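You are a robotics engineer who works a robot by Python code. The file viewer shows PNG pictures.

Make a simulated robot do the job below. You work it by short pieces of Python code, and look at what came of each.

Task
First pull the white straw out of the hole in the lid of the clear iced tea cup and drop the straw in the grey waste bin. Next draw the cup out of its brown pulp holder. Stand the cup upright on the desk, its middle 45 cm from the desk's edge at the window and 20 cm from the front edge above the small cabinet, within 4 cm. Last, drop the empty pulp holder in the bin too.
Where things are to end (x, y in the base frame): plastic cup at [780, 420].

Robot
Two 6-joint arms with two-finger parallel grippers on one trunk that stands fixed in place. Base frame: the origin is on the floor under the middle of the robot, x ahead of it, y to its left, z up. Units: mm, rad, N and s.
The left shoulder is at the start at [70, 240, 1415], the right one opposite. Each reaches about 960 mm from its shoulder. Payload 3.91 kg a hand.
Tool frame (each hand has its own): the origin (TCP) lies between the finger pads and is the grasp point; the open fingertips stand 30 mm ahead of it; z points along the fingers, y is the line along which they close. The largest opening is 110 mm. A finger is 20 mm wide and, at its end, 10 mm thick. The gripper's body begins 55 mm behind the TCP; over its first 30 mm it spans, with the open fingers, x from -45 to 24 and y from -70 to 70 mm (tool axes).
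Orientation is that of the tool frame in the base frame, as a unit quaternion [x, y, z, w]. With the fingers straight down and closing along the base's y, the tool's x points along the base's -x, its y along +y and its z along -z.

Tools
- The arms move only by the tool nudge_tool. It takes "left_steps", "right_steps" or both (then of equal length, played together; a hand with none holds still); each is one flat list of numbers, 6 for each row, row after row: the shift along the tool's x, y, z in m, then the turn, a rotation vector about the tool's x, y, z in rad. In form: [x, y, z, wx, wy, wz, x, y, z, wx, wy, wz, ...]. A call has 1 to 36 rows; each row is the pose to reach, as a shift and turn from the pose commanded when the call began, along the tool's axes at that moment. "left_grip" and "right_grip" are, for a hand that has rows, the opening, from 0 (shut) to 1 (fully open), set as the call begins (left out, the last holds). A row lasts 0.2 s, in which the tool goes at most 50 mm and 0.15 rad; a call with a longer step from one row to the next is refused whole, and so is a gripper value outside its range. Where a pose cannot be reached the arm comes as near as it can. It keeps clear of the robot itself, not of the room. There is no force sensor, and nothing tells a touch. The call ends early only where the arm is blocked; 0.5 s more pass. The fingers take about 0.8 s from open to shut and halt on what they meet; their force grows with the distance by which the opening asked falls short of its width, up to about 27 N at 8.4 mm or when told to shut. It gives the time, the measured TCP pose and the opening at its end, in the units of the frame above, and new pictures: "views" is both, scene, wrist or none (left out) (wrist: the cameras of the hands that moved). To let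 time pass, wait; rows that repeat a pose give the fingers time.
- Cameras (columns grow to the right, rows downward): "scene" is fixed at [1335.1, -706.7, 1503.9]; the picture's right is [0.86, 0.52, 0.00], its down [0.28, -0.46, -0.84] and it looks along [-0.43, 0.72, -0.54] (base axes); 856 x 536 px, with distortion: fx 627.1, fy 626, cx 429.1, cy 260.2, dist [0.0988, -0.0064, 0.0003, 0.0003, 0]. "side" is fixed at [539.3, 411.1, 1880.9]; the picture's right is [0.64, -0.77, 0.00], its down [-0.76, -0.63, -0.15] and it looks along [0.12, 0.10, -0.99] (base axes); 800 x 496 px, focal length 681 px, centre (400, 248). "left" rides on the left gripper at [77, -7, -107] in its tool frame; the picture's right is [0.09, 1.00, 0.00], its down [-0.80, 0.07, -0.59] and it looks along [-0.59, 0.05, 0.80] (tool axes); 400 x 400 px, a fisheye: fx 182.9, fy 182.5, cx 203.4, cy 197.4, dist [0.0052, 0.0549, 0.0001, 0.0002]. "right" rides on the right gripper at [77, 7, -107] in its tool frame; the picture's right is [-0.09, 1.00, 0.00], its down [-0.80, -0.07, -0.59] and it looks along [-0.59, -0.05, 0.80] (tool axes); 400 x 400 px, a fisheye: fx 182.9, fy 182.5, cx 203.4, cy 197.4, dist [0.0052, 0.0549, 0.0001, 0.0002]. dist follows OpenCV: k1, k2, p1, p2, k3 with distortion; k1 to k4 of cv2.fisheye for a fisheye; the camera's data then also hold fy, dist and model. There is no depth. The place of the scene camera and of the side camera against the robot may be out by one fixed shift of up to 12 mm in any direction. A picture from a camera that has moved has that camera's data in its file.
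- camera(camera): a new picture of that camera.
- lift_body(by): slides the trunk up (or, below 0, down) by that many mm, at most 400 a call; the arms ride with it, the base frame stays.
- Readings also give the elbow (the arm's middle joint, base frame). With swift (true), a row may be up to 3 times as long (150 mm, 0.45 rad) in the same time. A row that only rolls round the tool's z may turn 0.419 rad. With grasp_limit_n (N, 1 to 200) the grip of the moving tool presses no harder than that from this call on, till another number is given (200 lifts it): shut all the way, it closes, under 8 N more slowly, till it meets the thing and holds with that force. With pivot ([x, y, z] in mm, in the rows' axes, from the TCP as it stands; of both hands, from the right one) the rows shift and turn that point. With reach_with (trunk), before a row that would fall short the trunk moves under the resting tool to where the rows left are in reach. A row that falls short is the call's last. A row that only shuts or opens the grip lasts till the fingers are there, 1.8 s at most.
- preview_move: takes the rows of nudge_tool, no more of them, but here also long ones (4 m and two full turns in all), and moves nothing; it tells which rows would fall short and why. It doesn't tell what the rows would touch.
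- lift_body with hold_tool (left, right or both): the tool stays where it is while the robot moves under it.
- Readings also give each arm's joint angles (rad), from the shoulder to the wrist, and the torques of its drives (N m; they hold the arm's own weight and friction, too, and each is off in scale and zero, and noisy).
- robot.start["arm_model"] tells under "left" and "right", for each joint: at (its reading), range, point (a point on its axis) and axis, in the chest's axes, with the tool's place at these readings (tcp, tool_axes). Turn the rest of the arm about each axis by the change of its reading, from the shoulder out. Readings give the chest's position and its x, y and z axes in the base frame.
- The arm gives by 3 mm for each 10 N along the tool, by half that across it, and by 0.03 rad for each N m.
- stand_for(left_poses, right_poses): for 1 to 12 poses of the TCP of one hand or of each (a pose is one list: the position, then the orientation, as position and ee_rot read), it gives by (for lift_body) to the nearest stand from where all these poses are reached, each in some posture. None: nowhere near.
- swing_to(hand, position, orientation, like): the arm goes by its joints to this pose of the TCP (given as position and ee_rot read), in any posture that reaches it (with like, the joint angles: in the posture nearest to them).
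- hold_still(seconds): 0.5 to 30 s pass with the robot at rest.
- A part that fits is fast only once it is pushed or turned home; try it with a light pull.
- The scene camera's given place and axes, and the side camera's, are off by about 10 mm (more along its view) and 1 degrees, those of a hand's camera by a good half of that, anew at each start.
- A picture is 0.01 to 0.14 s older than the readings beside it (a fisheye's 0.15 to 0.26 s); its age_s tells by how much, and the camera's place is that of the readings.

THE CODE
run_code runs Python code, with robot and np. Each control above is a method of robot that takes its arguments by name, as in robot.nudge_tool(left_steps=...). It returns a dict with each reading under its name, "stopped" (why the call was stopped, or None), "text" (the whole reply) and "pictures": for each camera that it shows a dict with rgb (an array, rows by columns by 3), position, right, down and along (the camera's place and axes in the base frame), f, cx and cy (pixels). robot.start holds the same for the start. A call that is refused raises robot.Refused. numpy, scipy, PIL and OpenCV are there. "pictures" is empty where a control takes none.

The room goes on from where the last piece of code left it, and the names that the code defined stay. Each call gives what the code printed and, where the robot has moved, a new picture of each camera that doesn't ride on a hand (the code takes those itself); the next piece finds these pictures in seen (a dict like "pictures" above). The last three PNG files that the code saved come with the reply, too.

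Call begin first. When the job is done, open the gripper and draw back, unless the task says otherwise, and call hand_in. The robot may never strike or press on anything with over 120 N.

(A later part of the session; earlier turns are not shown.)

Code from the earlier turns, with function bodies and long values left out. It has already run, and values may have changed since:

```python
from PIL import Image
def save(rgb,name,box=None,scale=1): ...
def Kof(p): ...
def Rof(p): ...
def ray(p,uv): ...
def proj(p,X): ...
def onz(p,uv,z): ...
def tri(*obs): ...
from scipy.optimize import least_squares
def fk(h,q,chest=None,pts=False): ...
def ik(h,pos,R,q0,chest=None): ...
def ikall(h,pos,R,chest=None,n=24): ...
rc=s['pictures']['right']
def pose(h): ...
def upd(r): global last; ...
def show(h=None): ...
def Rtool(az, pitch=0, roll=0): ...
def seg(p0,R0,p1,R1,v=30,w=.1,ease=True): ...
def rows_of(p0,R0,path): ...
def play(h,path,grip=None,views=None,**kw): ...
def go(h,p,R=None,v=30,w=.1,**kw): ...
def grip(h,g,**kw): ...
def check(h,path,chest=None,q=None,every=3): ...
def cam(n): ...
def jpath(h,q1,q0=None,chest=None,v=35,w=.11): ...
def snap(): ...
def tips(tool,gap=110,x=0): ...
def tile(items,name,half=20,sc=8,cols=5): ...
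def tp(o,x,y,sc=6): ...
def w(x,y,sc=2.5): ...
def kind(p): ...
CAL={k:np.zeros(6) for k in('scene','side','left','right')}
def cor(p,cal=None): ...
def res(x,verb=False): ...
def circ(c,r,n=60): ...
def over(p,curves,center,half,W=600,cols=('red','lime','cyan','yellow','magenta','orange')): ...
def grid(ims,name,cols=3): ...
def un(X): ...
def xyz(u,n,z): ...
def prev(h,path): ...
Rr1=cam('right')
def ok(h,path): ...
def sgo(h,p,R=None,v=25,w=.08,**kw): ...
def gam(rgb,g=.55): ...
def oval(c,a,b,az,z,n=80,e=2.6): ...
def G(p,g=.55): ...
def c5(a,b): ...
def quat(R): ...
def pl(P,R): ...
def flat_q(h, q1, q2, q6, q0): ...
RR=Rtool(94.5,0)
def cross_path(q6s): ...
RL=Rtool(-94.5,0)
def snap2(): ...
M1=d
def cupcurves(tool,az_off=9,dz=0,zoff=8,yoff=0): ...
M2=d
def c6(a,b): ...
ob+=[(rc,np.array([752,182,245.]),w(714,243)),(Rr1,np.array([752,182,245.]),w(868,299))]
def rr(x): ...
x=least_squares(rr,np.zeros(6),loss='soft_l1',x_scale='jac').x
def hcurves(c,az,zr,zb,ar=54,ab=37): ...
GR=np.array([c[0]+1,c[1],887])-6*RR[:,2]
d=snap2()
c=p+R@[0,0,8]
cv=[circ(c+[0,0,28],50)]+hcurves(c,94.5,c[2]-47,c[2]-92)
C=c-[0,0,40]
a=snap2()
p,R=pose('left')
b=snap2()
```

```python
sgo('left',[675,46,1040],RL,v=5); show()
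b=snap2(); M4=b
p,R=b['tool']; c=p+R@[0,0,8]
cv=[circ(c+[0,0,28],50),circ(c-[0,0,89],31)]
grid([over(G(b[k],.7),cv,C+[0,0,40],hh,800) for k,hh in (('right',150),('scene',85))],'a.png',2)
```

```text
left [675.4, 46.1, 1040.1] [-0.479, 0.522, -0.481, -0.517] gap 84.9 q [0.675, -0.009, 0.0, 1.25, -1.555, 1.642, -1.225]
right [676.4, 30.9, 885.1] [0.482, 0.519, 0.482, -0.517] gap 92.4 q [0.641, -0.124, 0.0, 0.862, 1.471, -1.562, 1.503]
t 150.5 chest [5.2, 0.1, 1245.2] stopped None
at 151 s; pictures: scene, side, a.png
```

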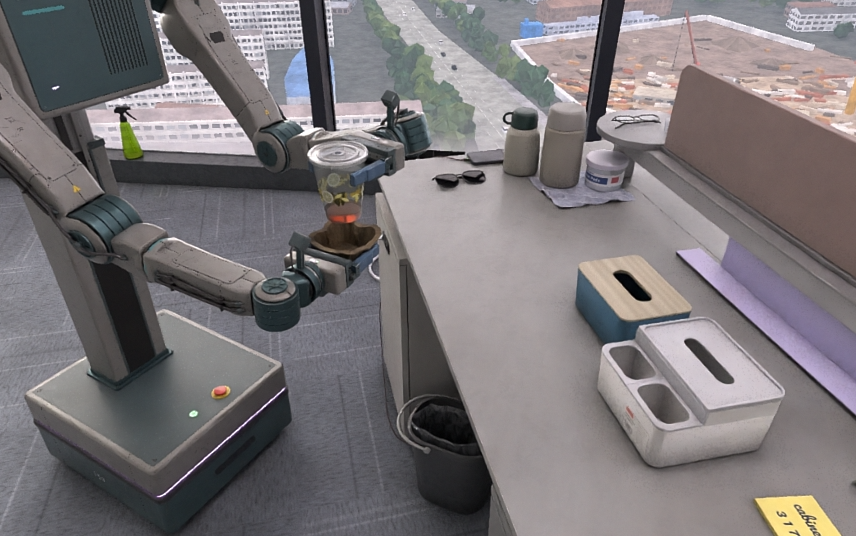

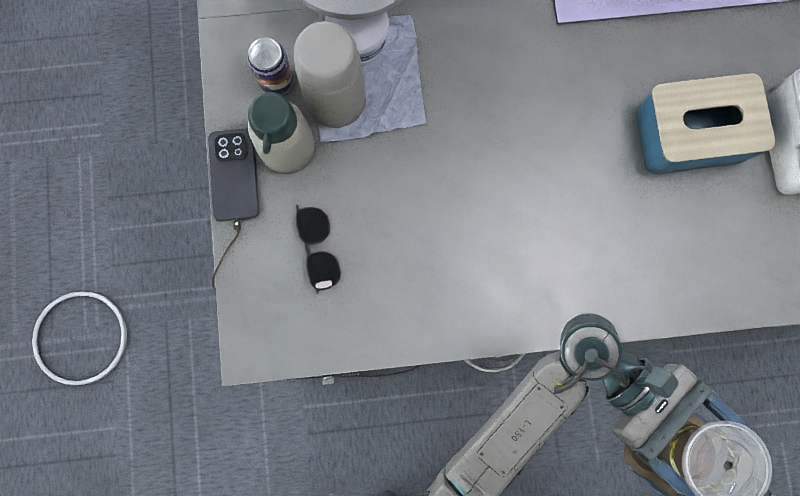

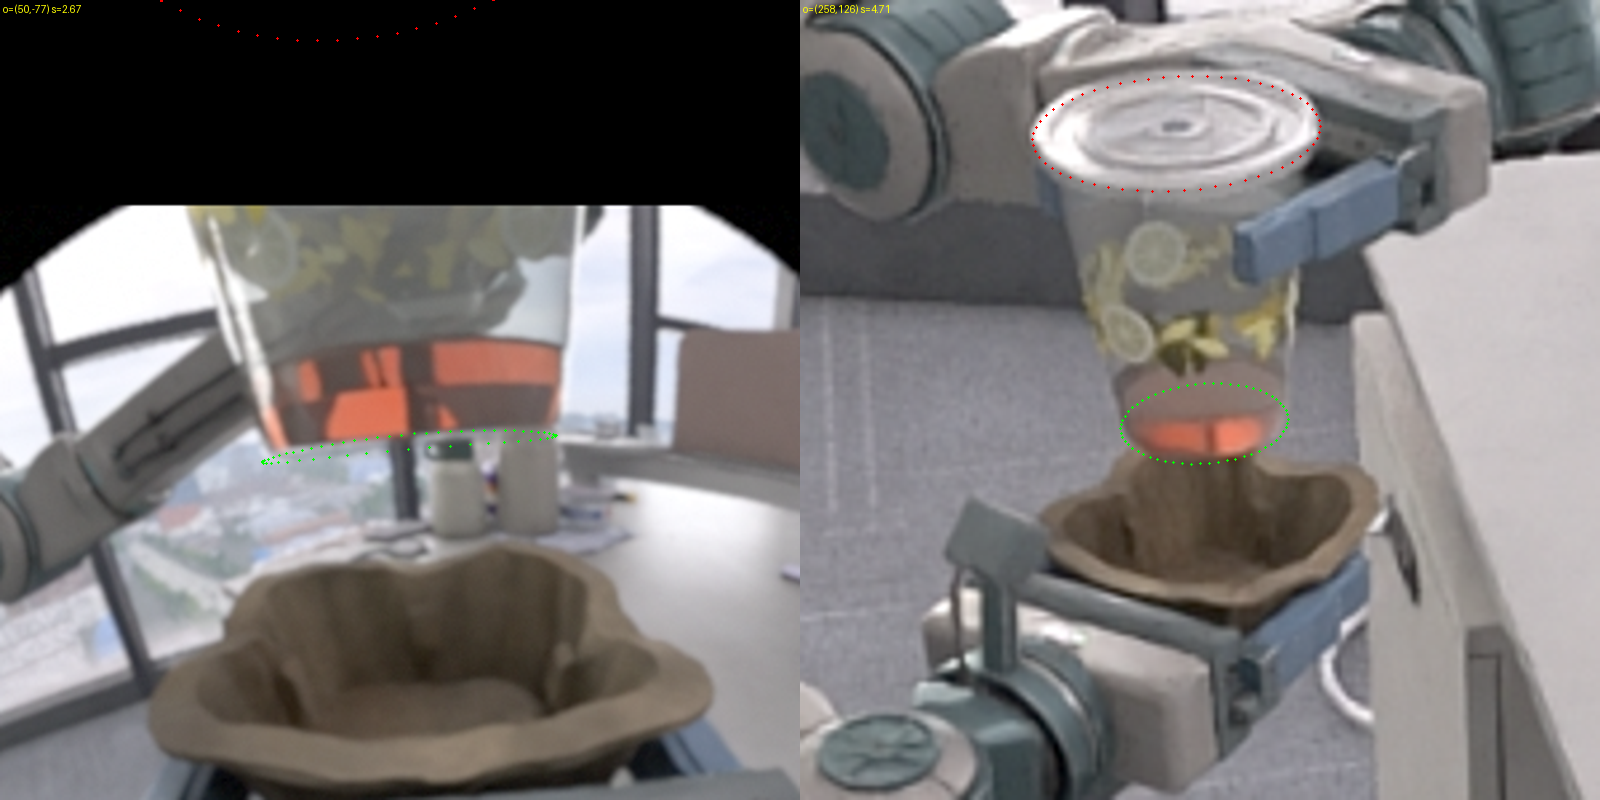

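```python
RT=Rtool(-25,0); TG=np.array([780,420,0.])-8*RT[:,2]
pth=seg(*pose('left'),[690,150,1030],Rtool(-80,0),v=20,w=.07)
pth+=seg(*pth[-1],TG+[0,0,890],RT,v=20,w=.07)
check('left',pth+seg(*pth[-1],TG+[0,0,838],RT),every=4)
if ok('left',pth):
    play('left',pth); show('left')
    sgo('left',TG+[0,0,856],RT,v=8); show('left')
    b=snap2(); p,R=b['tool']; c=p+R@[0,0,8]; print(c)
    cv=[circ(c+[0,0,28],50),circ(c-[0,0,88],30),circ([780,420,750],30)]
    grid([over(b['scene'],cv,c-[0,0,40],55,800),over(b['side'],cv,c,70,800)],'a.png',2)
```

```text
0 [ 676.   51. 1040.] [ 0.67  0.01  0.    1.24 -1.54  1.64 -1.24] e0.0 d0.01 elb [343. 240. 939.] wr [ 689.  241. 1040.]
4 [ 685.  115. 1033.] [ 0.62  0.13  0.    1.3  -1.48  1.52 -1.22] e0.0 d0.03 elb [324. 290. 927.] wr [ 668.  305. 1034.]
8 [ 692.  155. 1027.] [ 0.58  0.2   0.    1.33 -1.44  1.44 -1.22] e0.0 d0.02 elb [311. 320. 924.] wr [ 655.  342. 1027.]
12 [711. 218. 995.] [ 0.52  0.3   0.    1.31 -1.39  1.25 -1.28] e0.0 d0.05 elb [284. 359. 917.] wr [634. 392. 995.]
16 [731. 287. 960.] [ 0.47  0.38  0.    1.26 -1.33  1.04 -1.37] e0.0 d0.05 elb [261. 389. 916.] wr [616. 437. 960.]
20 [752. 355. 925.] [ 0.44  0.43  0.    1.16 -1.25  0.84 -1.48] e0.0 d0.05 elb [250. 408. 918.] wr [604. 474. 925.]
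24 [771. 418. 893.] [ 0.45  0.45  0.    1.03 -1.13  0.68 -1.63] e0.0 d0.03 elb [252. 415. 924.] wr [601. 502. 893.]
27 [773. 423. 838.] [ 0.49  0.41  0.    0.84 -0.98  0.73 -1.86] e0.0 d0.11 elb [266. 402. 925.] wr [601. 504. 838.]
left [770.9, 424.0, 890.1] [0.693, -0.15, 0.689, 0.153] gap 84.9 q [0.443, 0.452, 0.0, 1.063, -1.143, 0.648, -1.599]
t 157.5 chest [3.8, 2.3, 1244.8] stopped None
left [773.9, 424.9, 856.8] [0.688, -0.157, 0.691, 0.154] gap 84.9 q [0.469, 0.424, 0.0, 0.93, -1.037, 0.703, -1.777]
t 159.4 chest [3.9, 2.2, 1244.8] stopped None
[781.126 421.466 856.826]
at 160 s; pictures: scene, side, a.png
```

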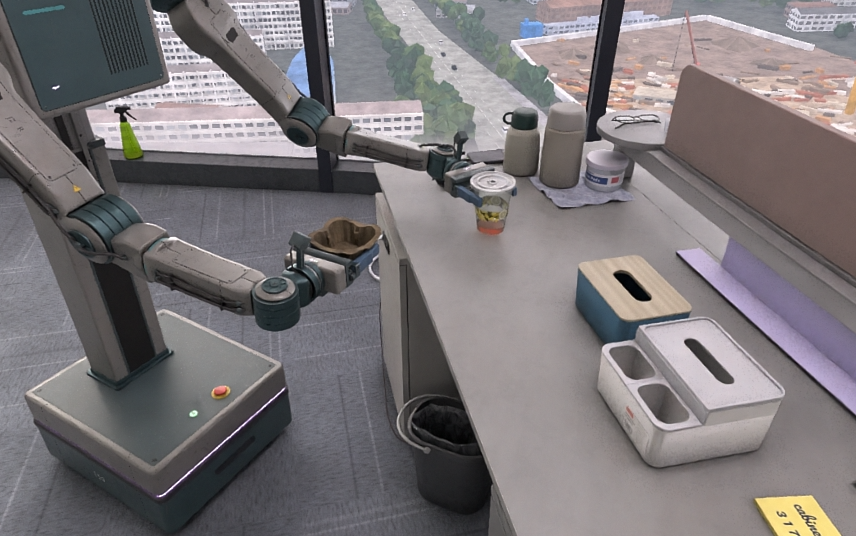

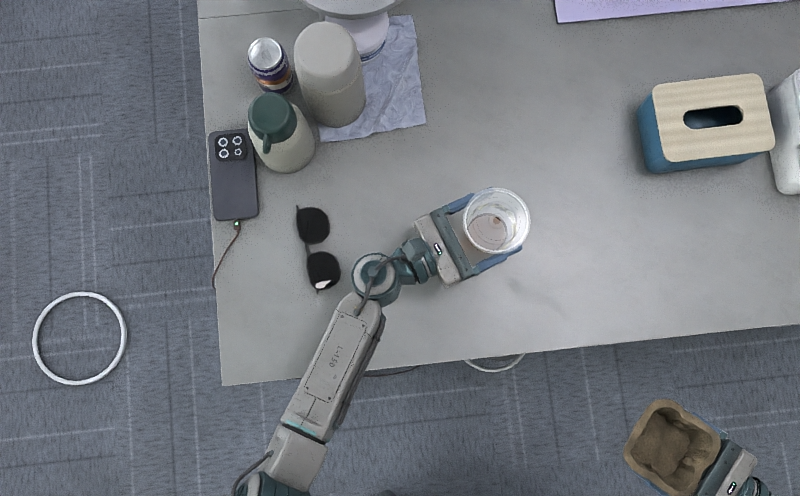

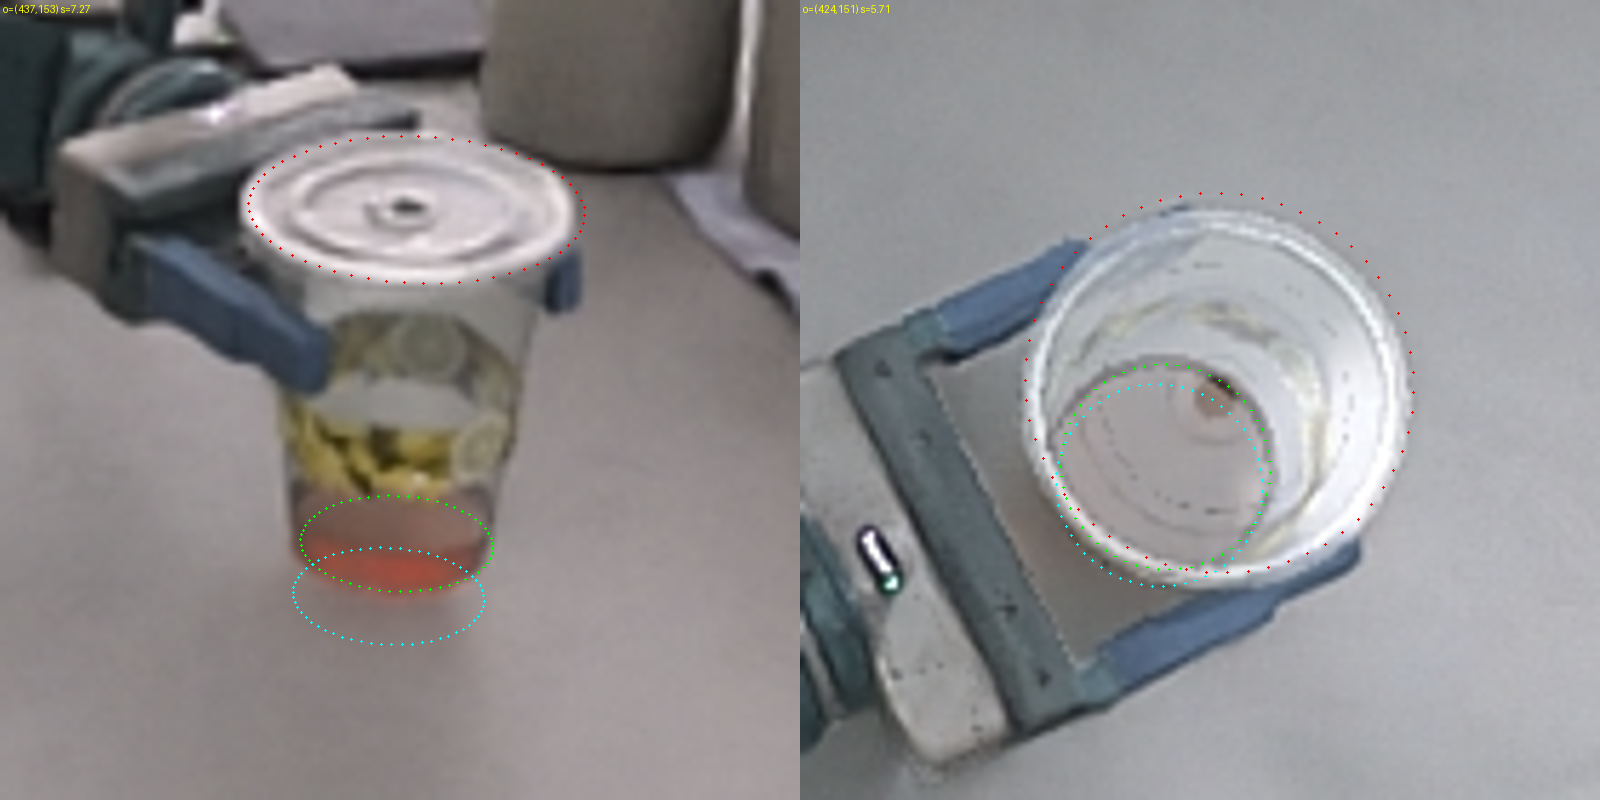

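```python
ims=[b['left']]
for z in (843,837.5):
    sgo('left',TG+[0,0,z],RT,v=3); robot.hold_still(seconds=.5); r=upd(robot.hold_still(seconds=.5)); show('left'); print(r['left_joint torques'])
    ims.append(cam('left'))
sc2=cam('scene')
p,R=pose('left'); c=p+R@[0,0,8]
def crop(rgb,box,W):
    im=Image.fromarray(rgb).crop(box); return im.resize((W,W),Image.BICUBIC)
grid([crop(i['rgb'],(110,80,290,260),600) for i in ims]+[over(sc2,[circ([780,420,750],30)],c-[0,0,40],55,600)],'a.png',2)
```

```text
left [772.1, 421.5, 841.6] [0.692, -0.152, 0.689, 0.153] gap 84.9 q [0.469, 0.414, 0.0, 0.899, -1.014, 0.703, -1.812]
t 162.7 chest [3.9, 2.2, 1244.8] stopped None
[21.23, 10.6, 0.29, 8.65, 0.76, 0.28, -0.17]
left [773.6, 424.5, 840.2] [0.689, -0.152, 0.692, 0.151] gap 84.9 q [0.48, 0.412, 0.0, 0.873, -0.995, 0.717, -1.841]
t 164.5 chest [4.5, 1.0, 1245.5] stopped None
[19.63, 10.21, 0.43, 6.9, 0.34, 0.16, -0.27]
at 164 s; pictures: scene, side, a.png
```

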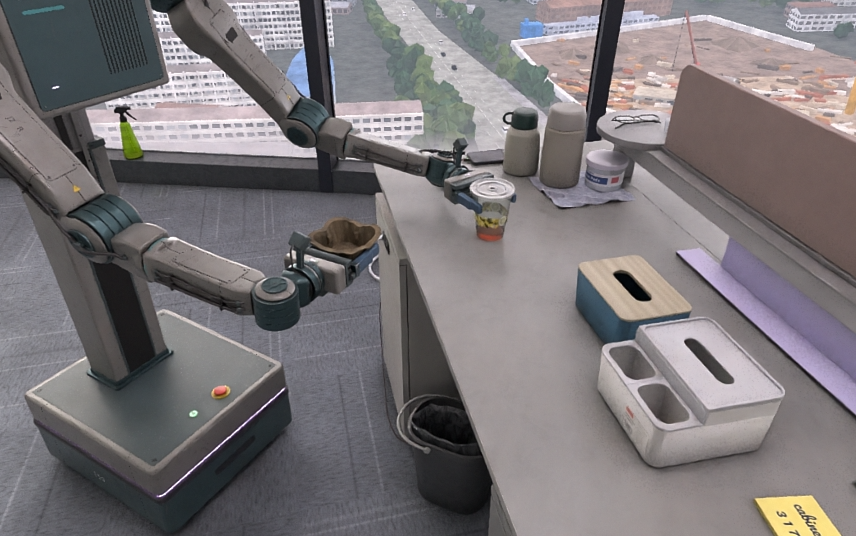

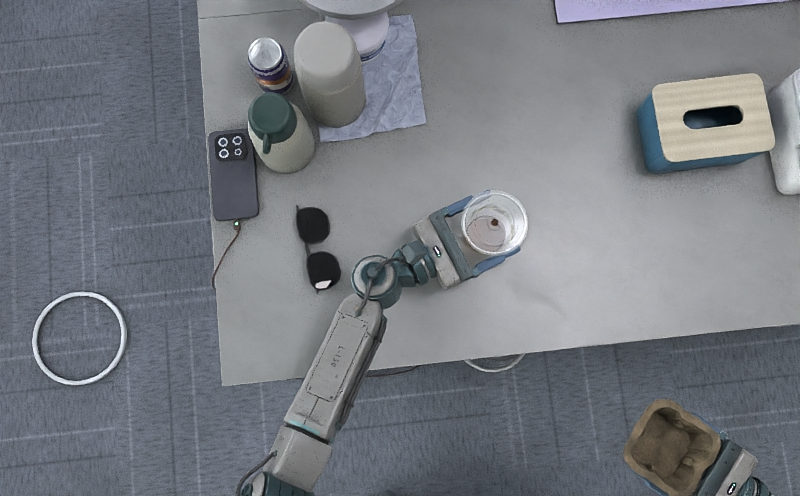

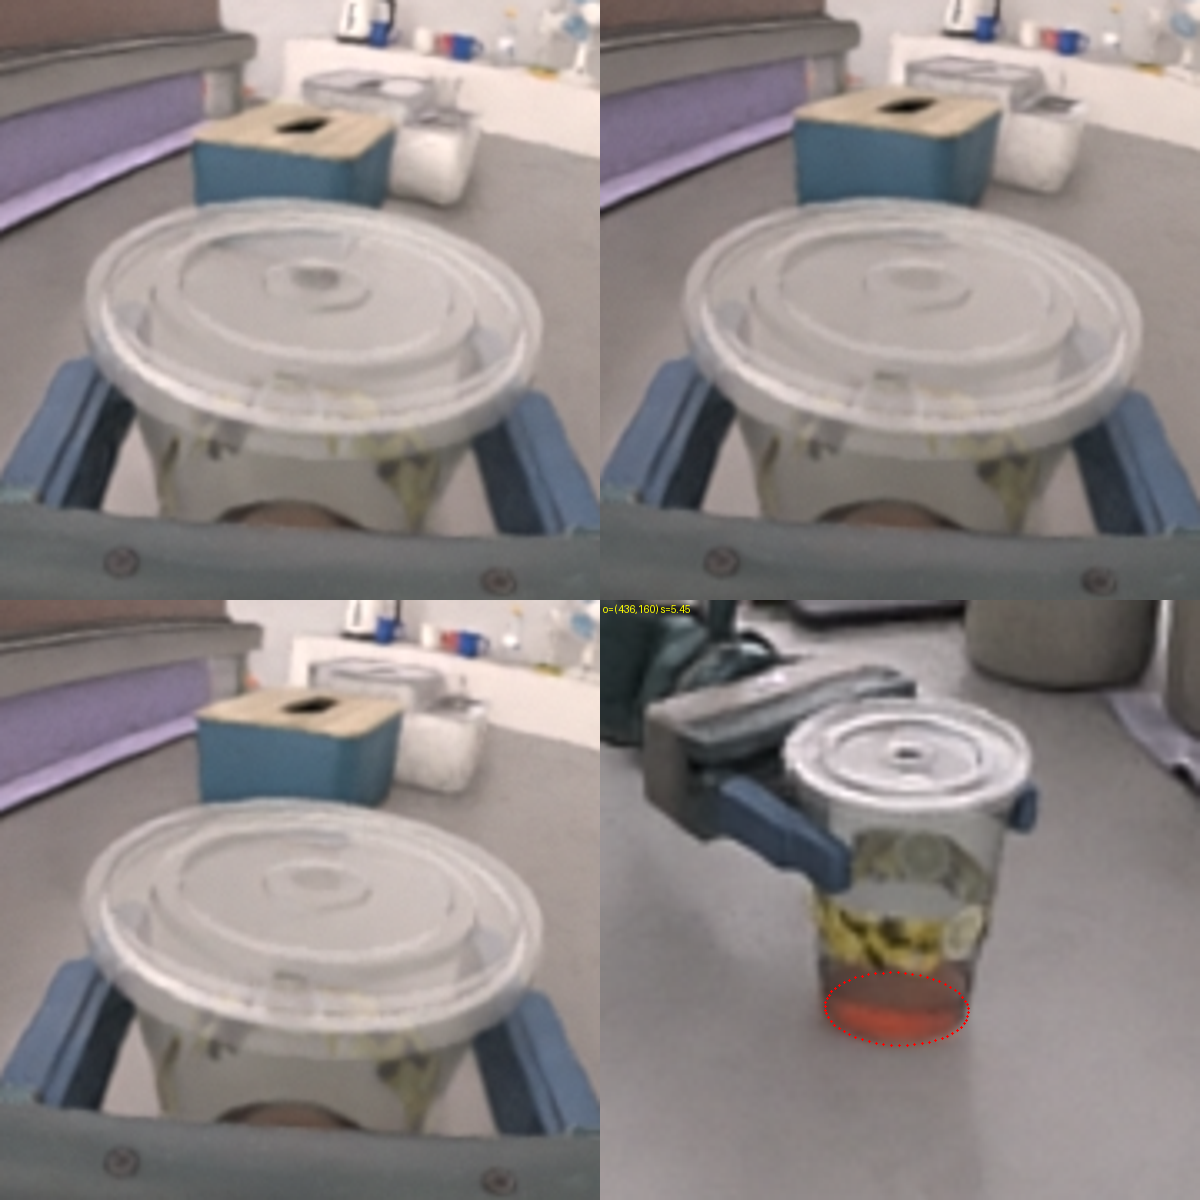

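```python
grip('left',1.); robot.hold_still(seconds=.5); show('left')
p,R=pose('left')
pth=seg(p,R,p-R[:,2]*50+[0,0,12],R,v=8)
pth+=seg(*pth[-1],p-R[:,2]*105+[0,0,45],R,v=12)
if ok('left',pth): play('left',pth); show('left')
b=snap2(); cv=[circ([780,420,750],30),circ([780,420,868],50)]
grid([over(b[k],cv,[780,420,810],hh,600) for k,hh in(('scene',55),('side',60),('left',80))],'a.png',3)
```

```text
left [772.9, 423.5, 836.8] [0.69, -0.152, 0.691, 0.152] gap 109.7 q [0.476, 0.412, 0.0, 0.874, -0.993, 0.716, -1.841]
t 165.2 chest [4.4, 2.1, 1244.4] stopped None
left [678.3, 467.3, 881.3] [0.69, -0.151, 0.691, 0.152] gap 109.7 q [0.183, 0.618, 0.0, 1.286, -0.883, 0.599, -1.669]
t 169.6 chest [4.5, 2.6, 1244.5] stopped None
at 170 s; pictures: scene, side, a.png
```

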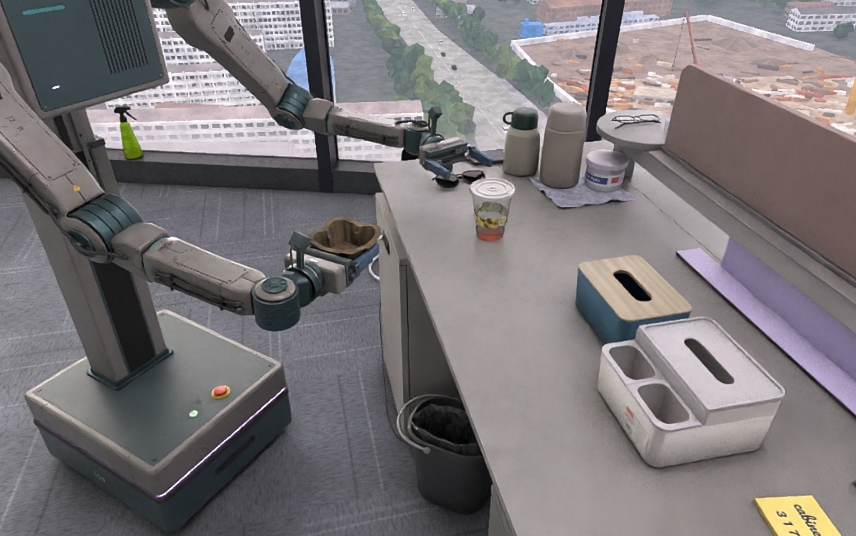

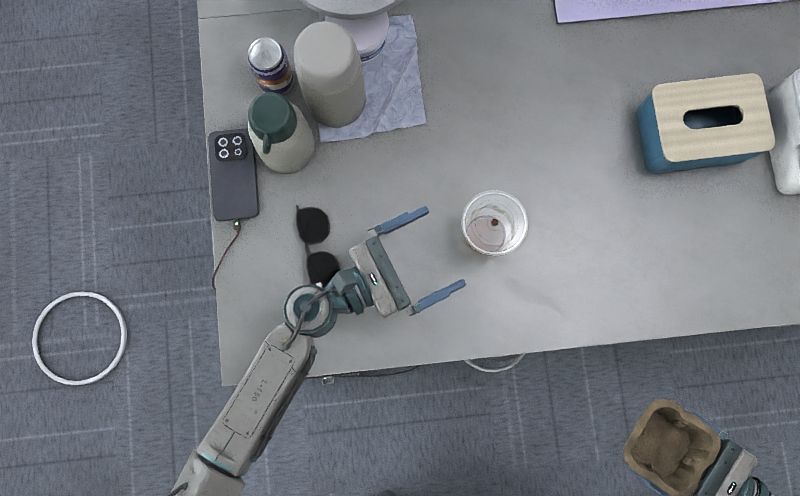

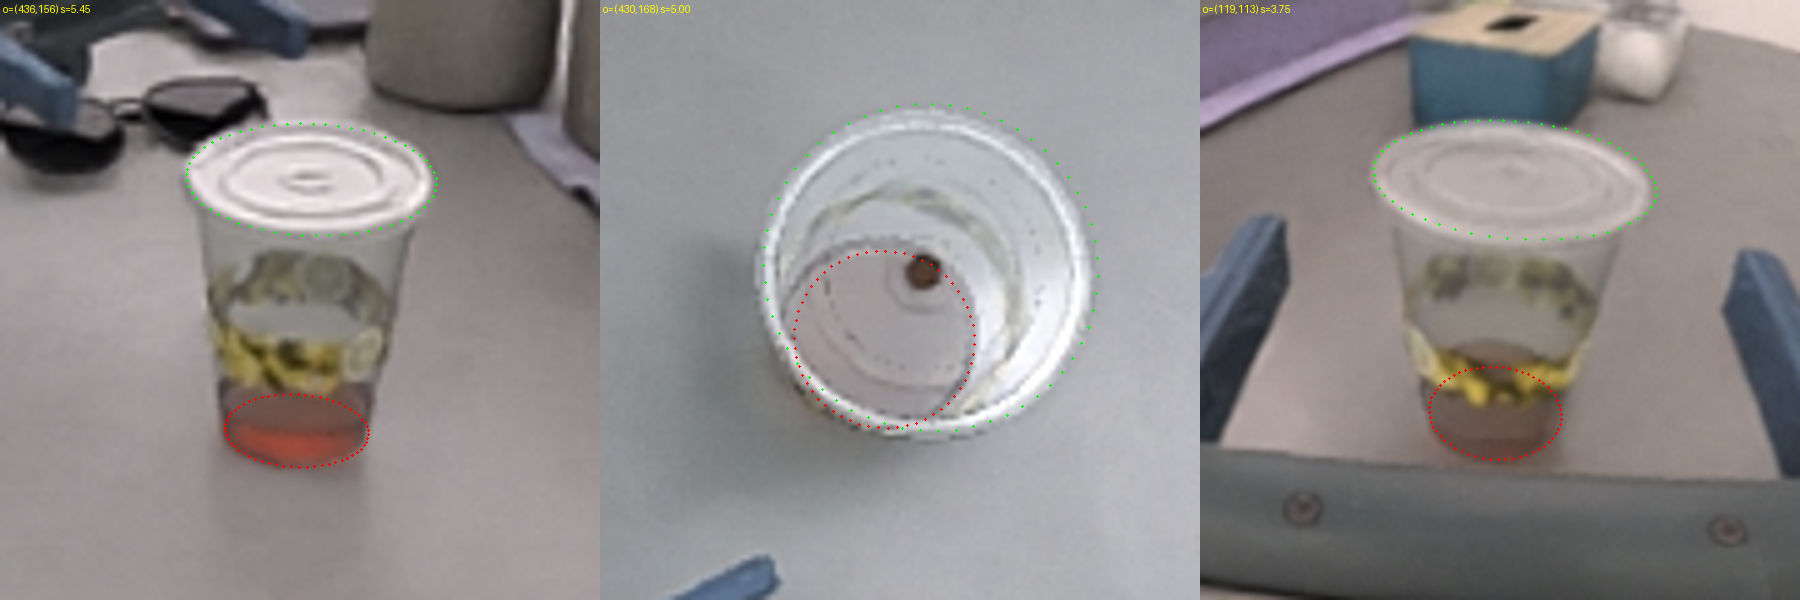

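```python
sgo('right',[610,0,930],RR,v=15); show('right')
pR,RRm=pose('right'); Hc=pR+RRm@[3,0,6.5]; print(Hc)
for roll in (90,-90):
    RH=Rtool(-85.5,0,roll)
    print(roll,RH[:,0],[q.round(2) for q in ikall('left',Hc-RH[:,2]*130,RH,n=8)])
pth=seg(*pose('left'),[610,430,960],Rtool(-35,0),v=20)
pth+=seg(*pth[-1],Hc+RR[:,2]*150+[0,0,20],Rtool(-85.5,0),v=25)
check('left',pth,every=4)
if ok('left',pth): play('left',pth); show('left')
b=snap2(); M5=b
save(gam(b['left']['rgb'],.8),'a.png',(100,80,300,280),5)
```

```text
right [610.7, -0.3, 930.1] [-0.481, -0.518, -0.479, 0.521] gap 92.4 q [0.449, -0.093, 0.0, 1.304, 1.497, -1.623, 1.756]
t 172.5 chest [4.2, 2.5, 1244.5] stopped None
[610.202   6.177 933.108]
90 [-0.997 -0.078  0.   ] [array([ 0.35,  0.18,  0.  ,  1.43, -1.41,  1.52, -2.92]), array([ 0.35,  0.18,  0.  ,  1.43,  1.73, -1.52,  0.22])]
-90 [0.997 0.078 0.   ] [array([ 0.35,  0.18,  0.  ,  1.43, -1.41,  1.52,  0.22]), array([ 0.35,  0.18,  0.  ,  1.43,  1.73, -1.52, -2.92])]
0 [675. 465. 885.] [ 0.18  0.61  0.    1.28 -0.89  0.61 -1.67] e0.0 d0.01 elb [152. 477. 921.] wr [504. 547. 885.]
4 [633. 442. 934.] [ 0.07  0.73  0.    1.5  -0.87  0.6  -1.54] e0.0 d0.06 elb [112. 512. 942.] wr [471. 542. 934.]
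8 [610. 423. 960.] [ 0.02  0.79  0.    1.61 -0.85  0.61 -1.49] e0.0 d0.02 elb [ 96. 530. 957.] wr [457. 535. 960.]
12 [606. 330. 957.] [ 0.13  0.62  0.    1.6  -1.07  0.92 -1.37] e0.0 d0.09 elb [134. 477. 918.] wr [492. 483. 957.]
16 [602. 231. 955.] [ 0.26  0.4   0.    1.55 -1.25  1.27 -1.32] e0.0 d0.09 elb [188. 400. 887.] wr [542. 411. 955.]
20 [598. 156. 953.] [ 0.36  0.23  0.    1.46 -1.36  1.52 -1.31] e0.0 d0.02 elb [231. 332. 880.] wr [584. 345. 953.]
left [599.3, 155.4, 953.5] [0.52, -0.48, 0.521, 0.478] gap 109.7 q [0.356, 0.229, 0.0, 1.487, -1.367, 1.51, -1.304]
t 177.7 chest [3.5, 0.4, 1244.3] stopped None
at 178 s; pictures: scene, side, a.png
```

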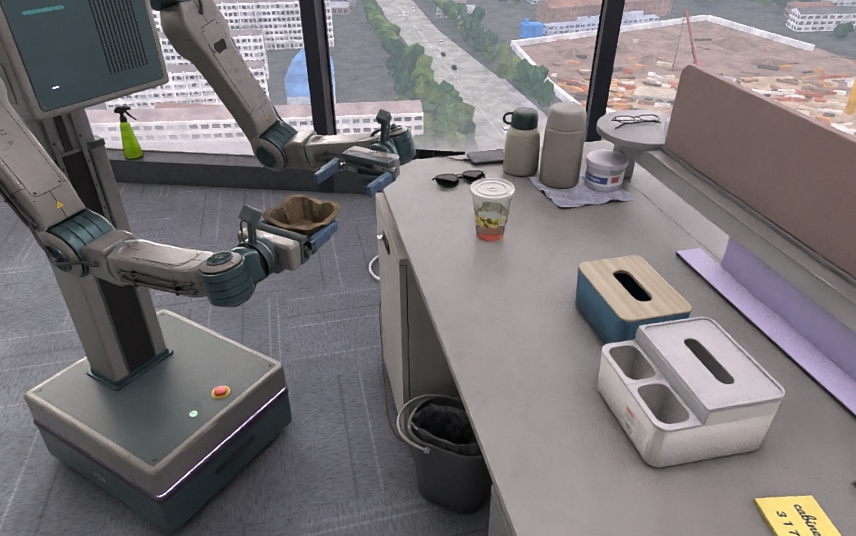

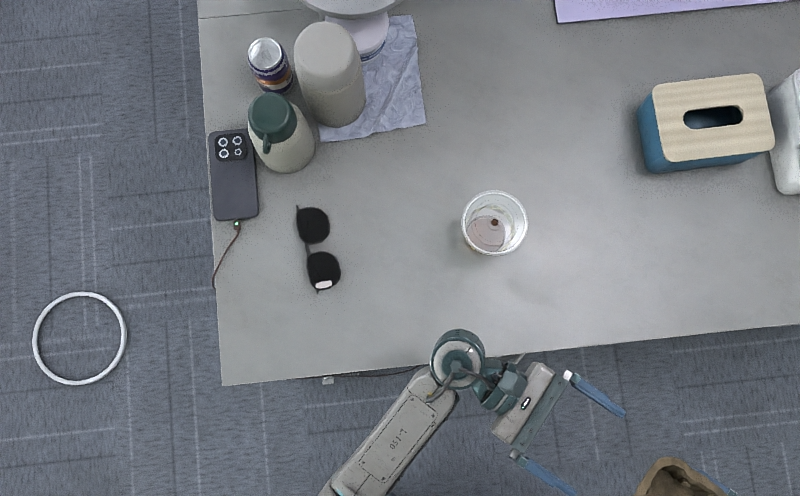

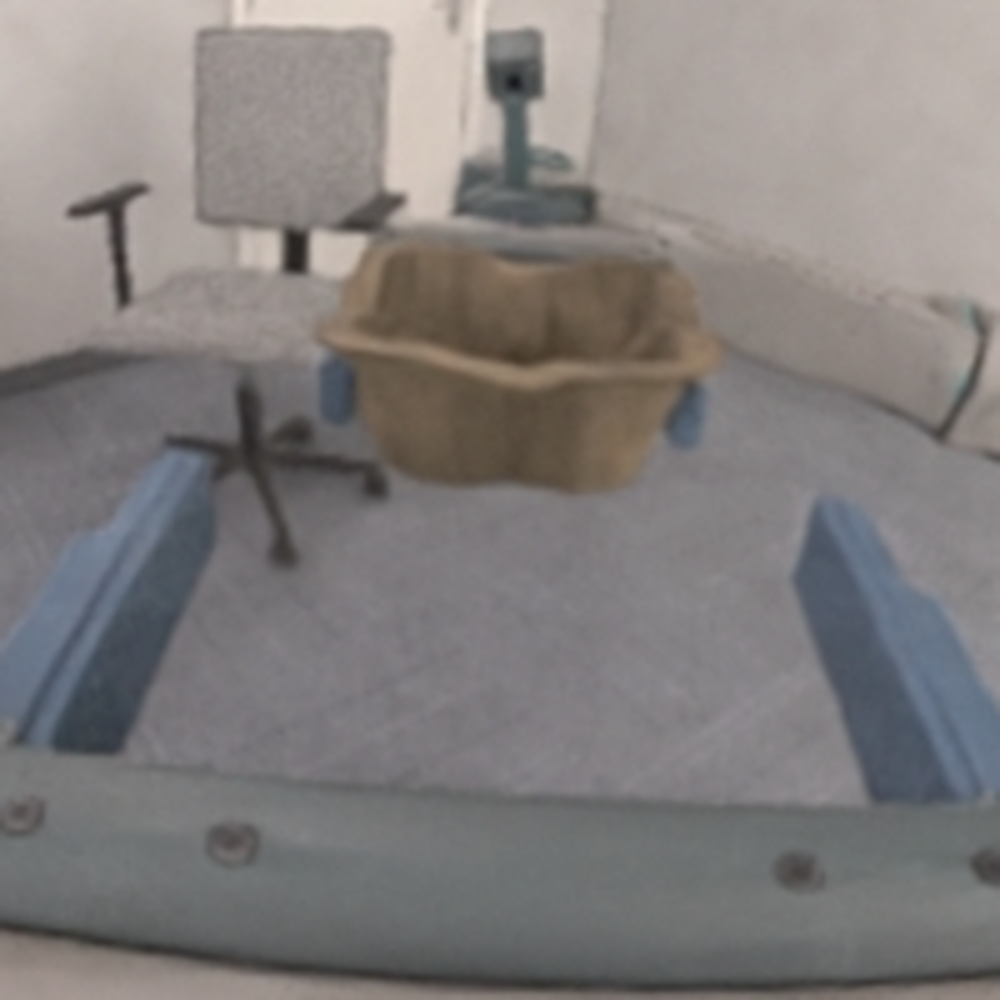

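```python
RH=Rtool(-85.5,0,-90)
sgo('left',Hc-RH[:,2]*105,RH,v=15,w=.12); show()
b=snap2(); M6=b
pR,RRm=b['rtool']; Hc=pR+RRm@[3,0,6.5]; print(Hc)
cv=hcurves(Hc,94.5,pR[2]+28,pR[2]-18,55,38)
grid([over(G(b[k],.8),cv+[tips(b['tool']),tips(b['rtool'],92.4)],Hc+[0,25,0],hh,800) for k,hh in(('left',85),('scene',65))],'a.png',2)
```

```text
left [601.7, 111.5, 933.9] [0.707, 0.028, 0.025, 0.706] gap 109.7 q [0.354, 0.127, 0.0, 1.452, -1.463, 1.513, 0.237]
right [610.6, -2.0, 929.0] [-0.48, -0.519, -0.479, 0.521] gap 92.4 q [0.449, -0.093, 0.0, 1.306, 1.499, -1.623, 1.756]
t 181.9 chest [3.5, 0.2, 1244.3] stopped None
[610.083   4.476 932.007]
at 182 s; pictures: scene, side, a.png
```

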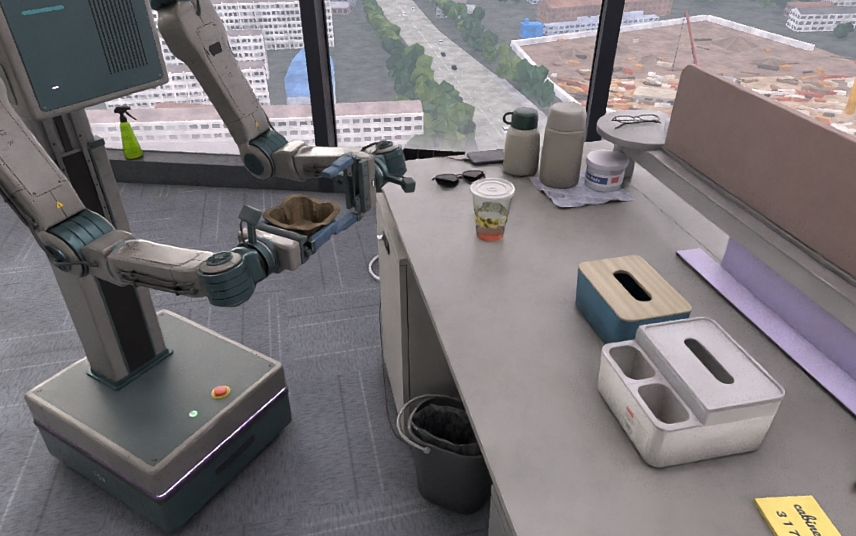

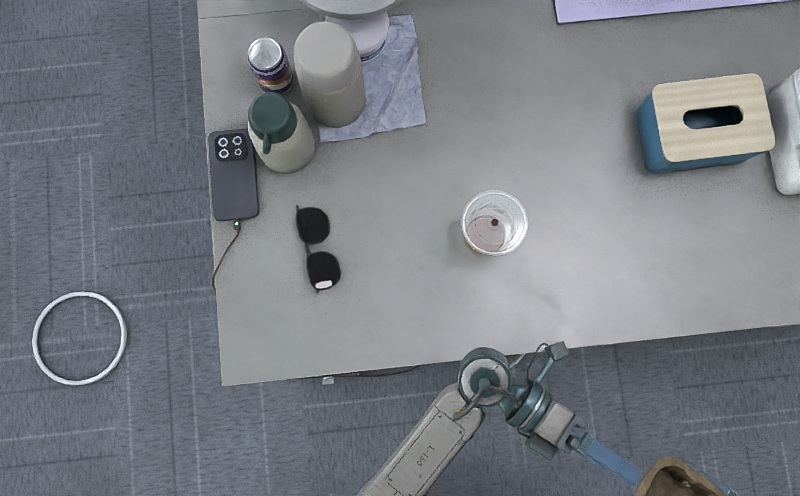

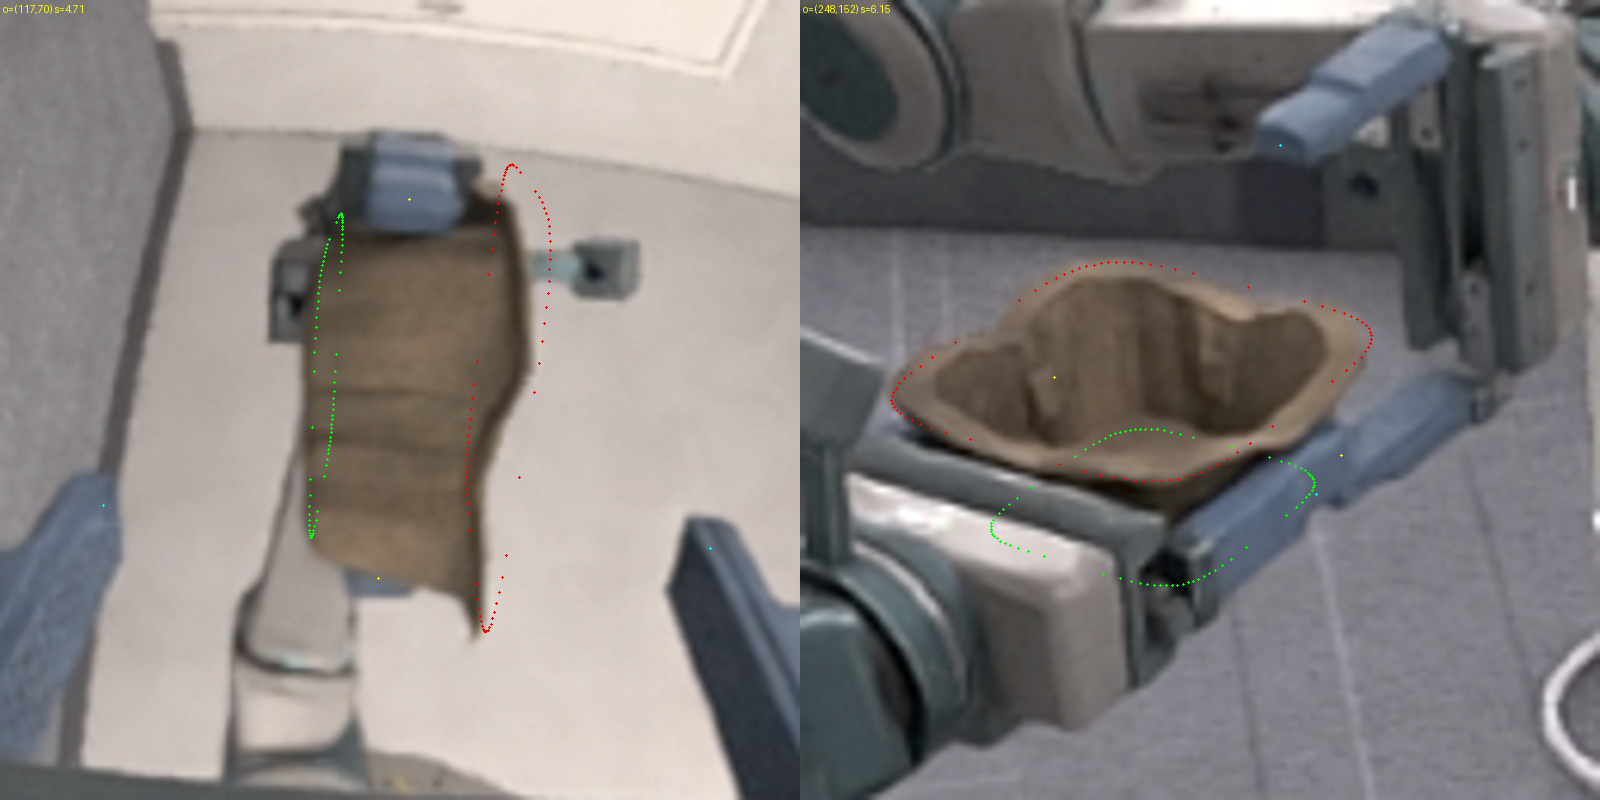

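```python
GL=Hc+RR[:,2]*32; GL[2]=929.5
sgo('left',GL,RH,v=8); show('left')
a=snap2()
grip('left',0.,grasp_limit_n=8); robot.hold_still(seconds=.5); show()
b=snap2()
grid([over(G(x[k],.8),[],Hc+[0,25,0],hh,600) for x in(a,b) for k,hh in(('left',110),('right',110),('scene',65))],'a.png',3)
```

```text
left [607.3, 36.3, 929.6] [0.707, 0.028, 0.025, 0.706] gap 109.7 q [0.365, -0.031, 0.0, 1.435, -1.62, 1.494, 0.229]
t 185.1 chest [3.4, 0.7, 1244.5] stopped None
left [607.4, 36.1, 929.8] [0.707, 0.03, 0.028, 0.706] gap 42.8 q [0.361, -0.031, 0.0, 1.438, -1.621, 1.489, 0.229]
right [611.0, -2.8, 928.0] [-0.481, -0.518, -0.48, 0.52] gap 92.6 q [0.449, -0.091, 0.0, 1.306, 1.497, -1.623, 1.756]
t 190.8 chest [3.4, 0.8, 1244.5] stopped None
at 192 s; pictures: scene, side, a.png
```

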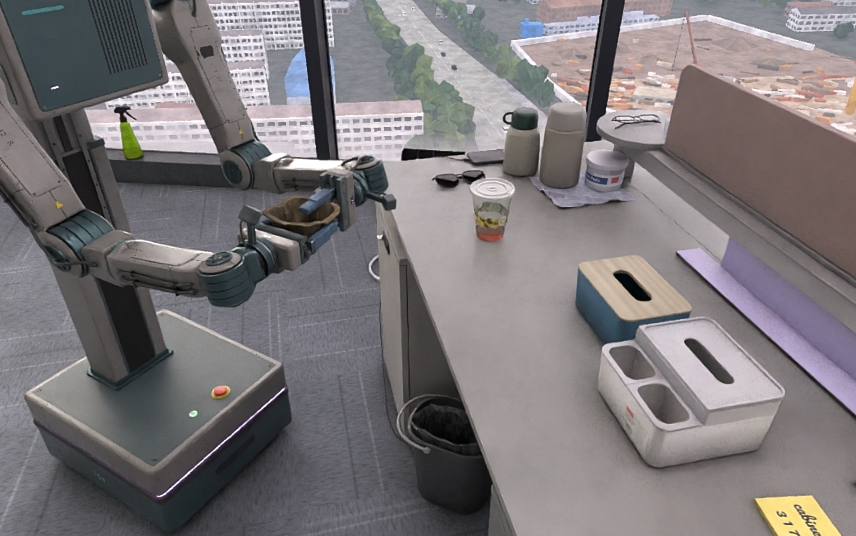

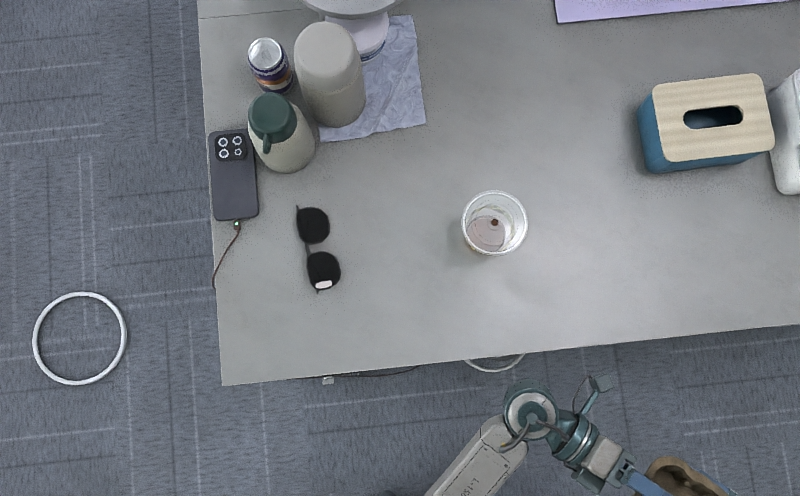

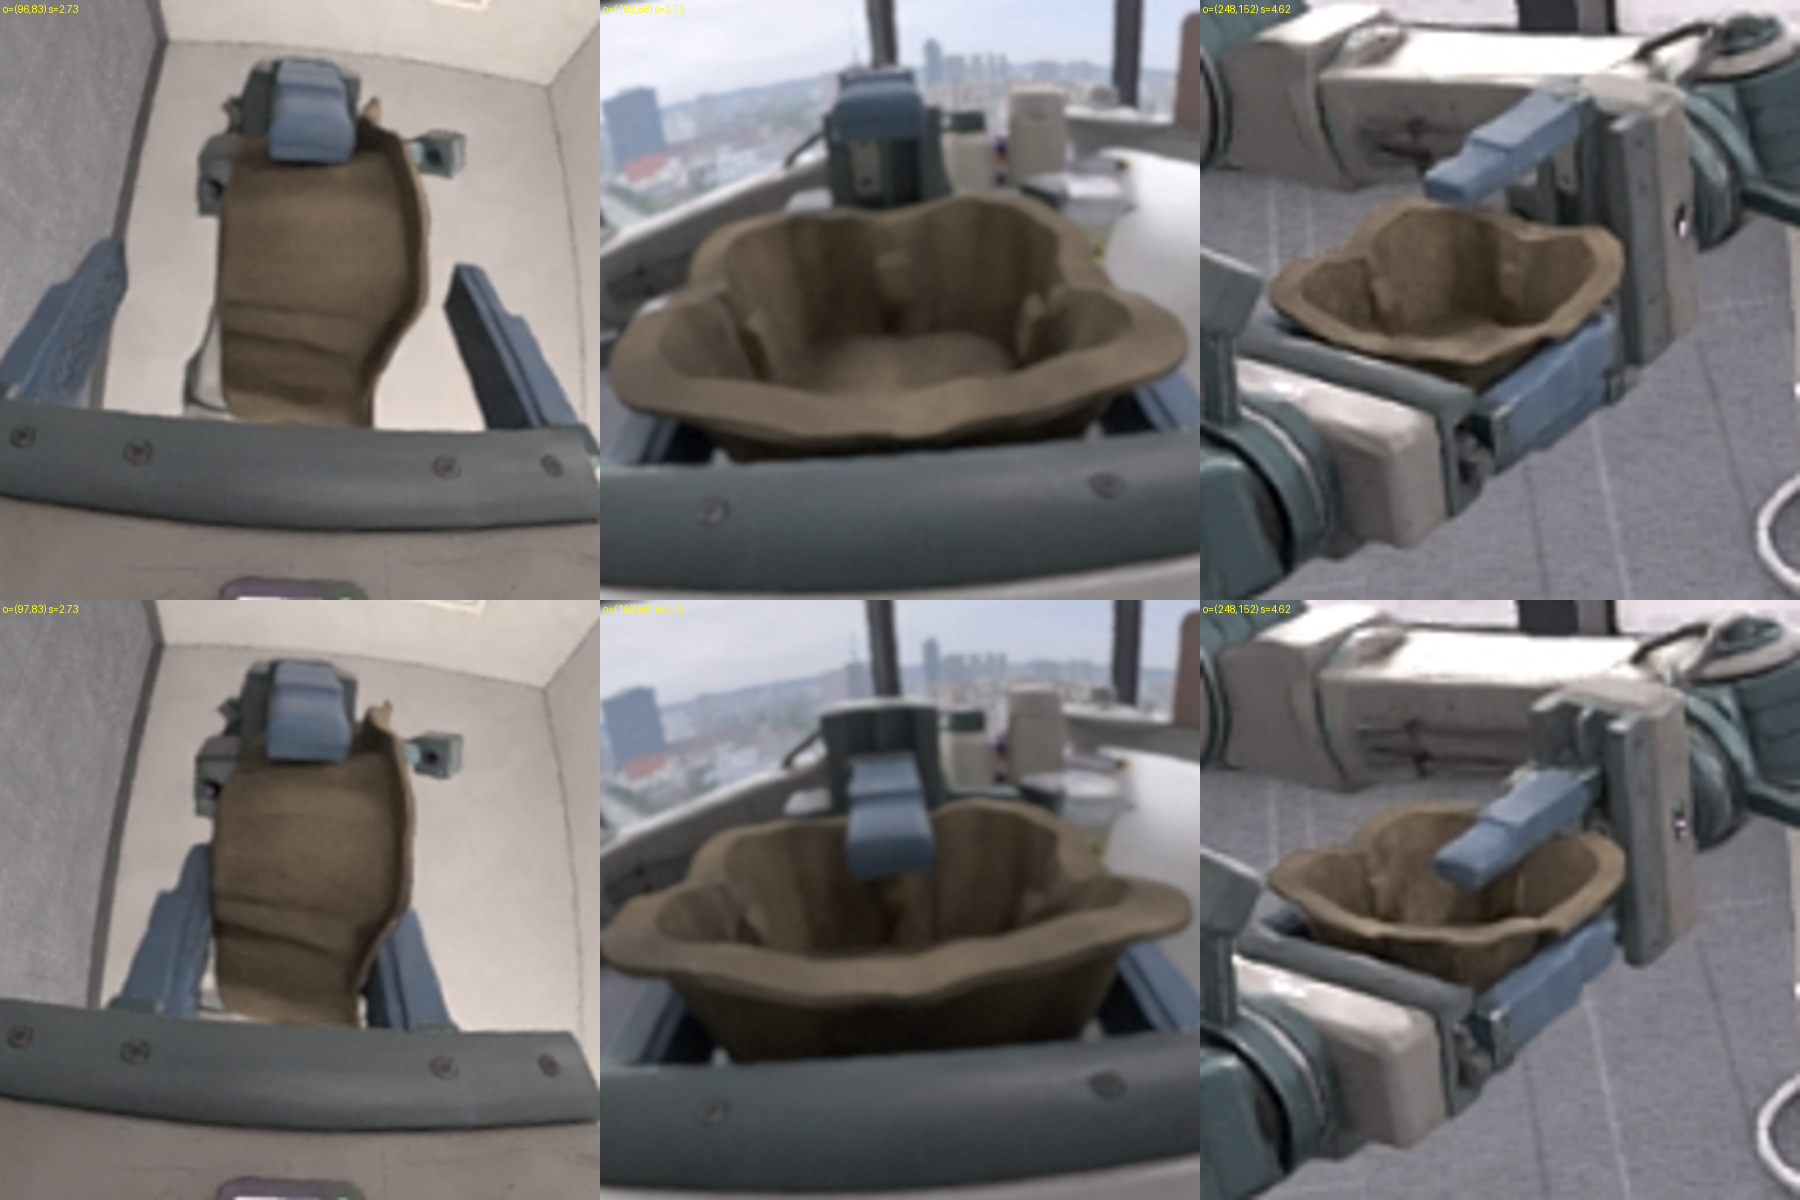

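```python
grip('right',.9); upd(robot.hold_still(seconds=1)); show()
a=snap2()
upd(robot.hold_still(seconds=4)); show()
b=snap2()
grid([over(G(x[k],.8),[],Hc+[0,25,0],hh,600) for x in(a,b) for k,hh in(('left',110),('right',110),('scene',65))],'a.png',3)
```

```text
left [607.1, 36.5, 929.9] [0.707, 0.03, 0.028, 0.706] gap 42.8 q [0.361, -0.031, 0.0, 1.438, -1.62, 1.489, 0.23]
right [610.8, -2.7, 928.4] [-0.48, -0.518, -0.481, 0.52] gap 99.3 q [0.447, -0.093, 0.0, 1.307, 1.499, -1.621, 1.752]
t 193.7 chest [3.4, 0.8, 1244.5] stopped None
left [607.1, 36.5, 929.9] [0.707, 0.03, 0.028, 0.706] gap 42.8 q [0.361, -0.031, 0.0, 1.438, -1.62, 1.489, 0.23]
right [610.8, -2.7, 928.4] [-0.48, -0.517, -0.482, 0.52] gap 99.3 q [0.447, -0.093, 0.0, 1.307, 1.499, -1.621, 1.752]
t 198.2 chest [3.4, 0.8, 1244.5] stopped None
at 199 s; pictures: scene, side, a.png
```

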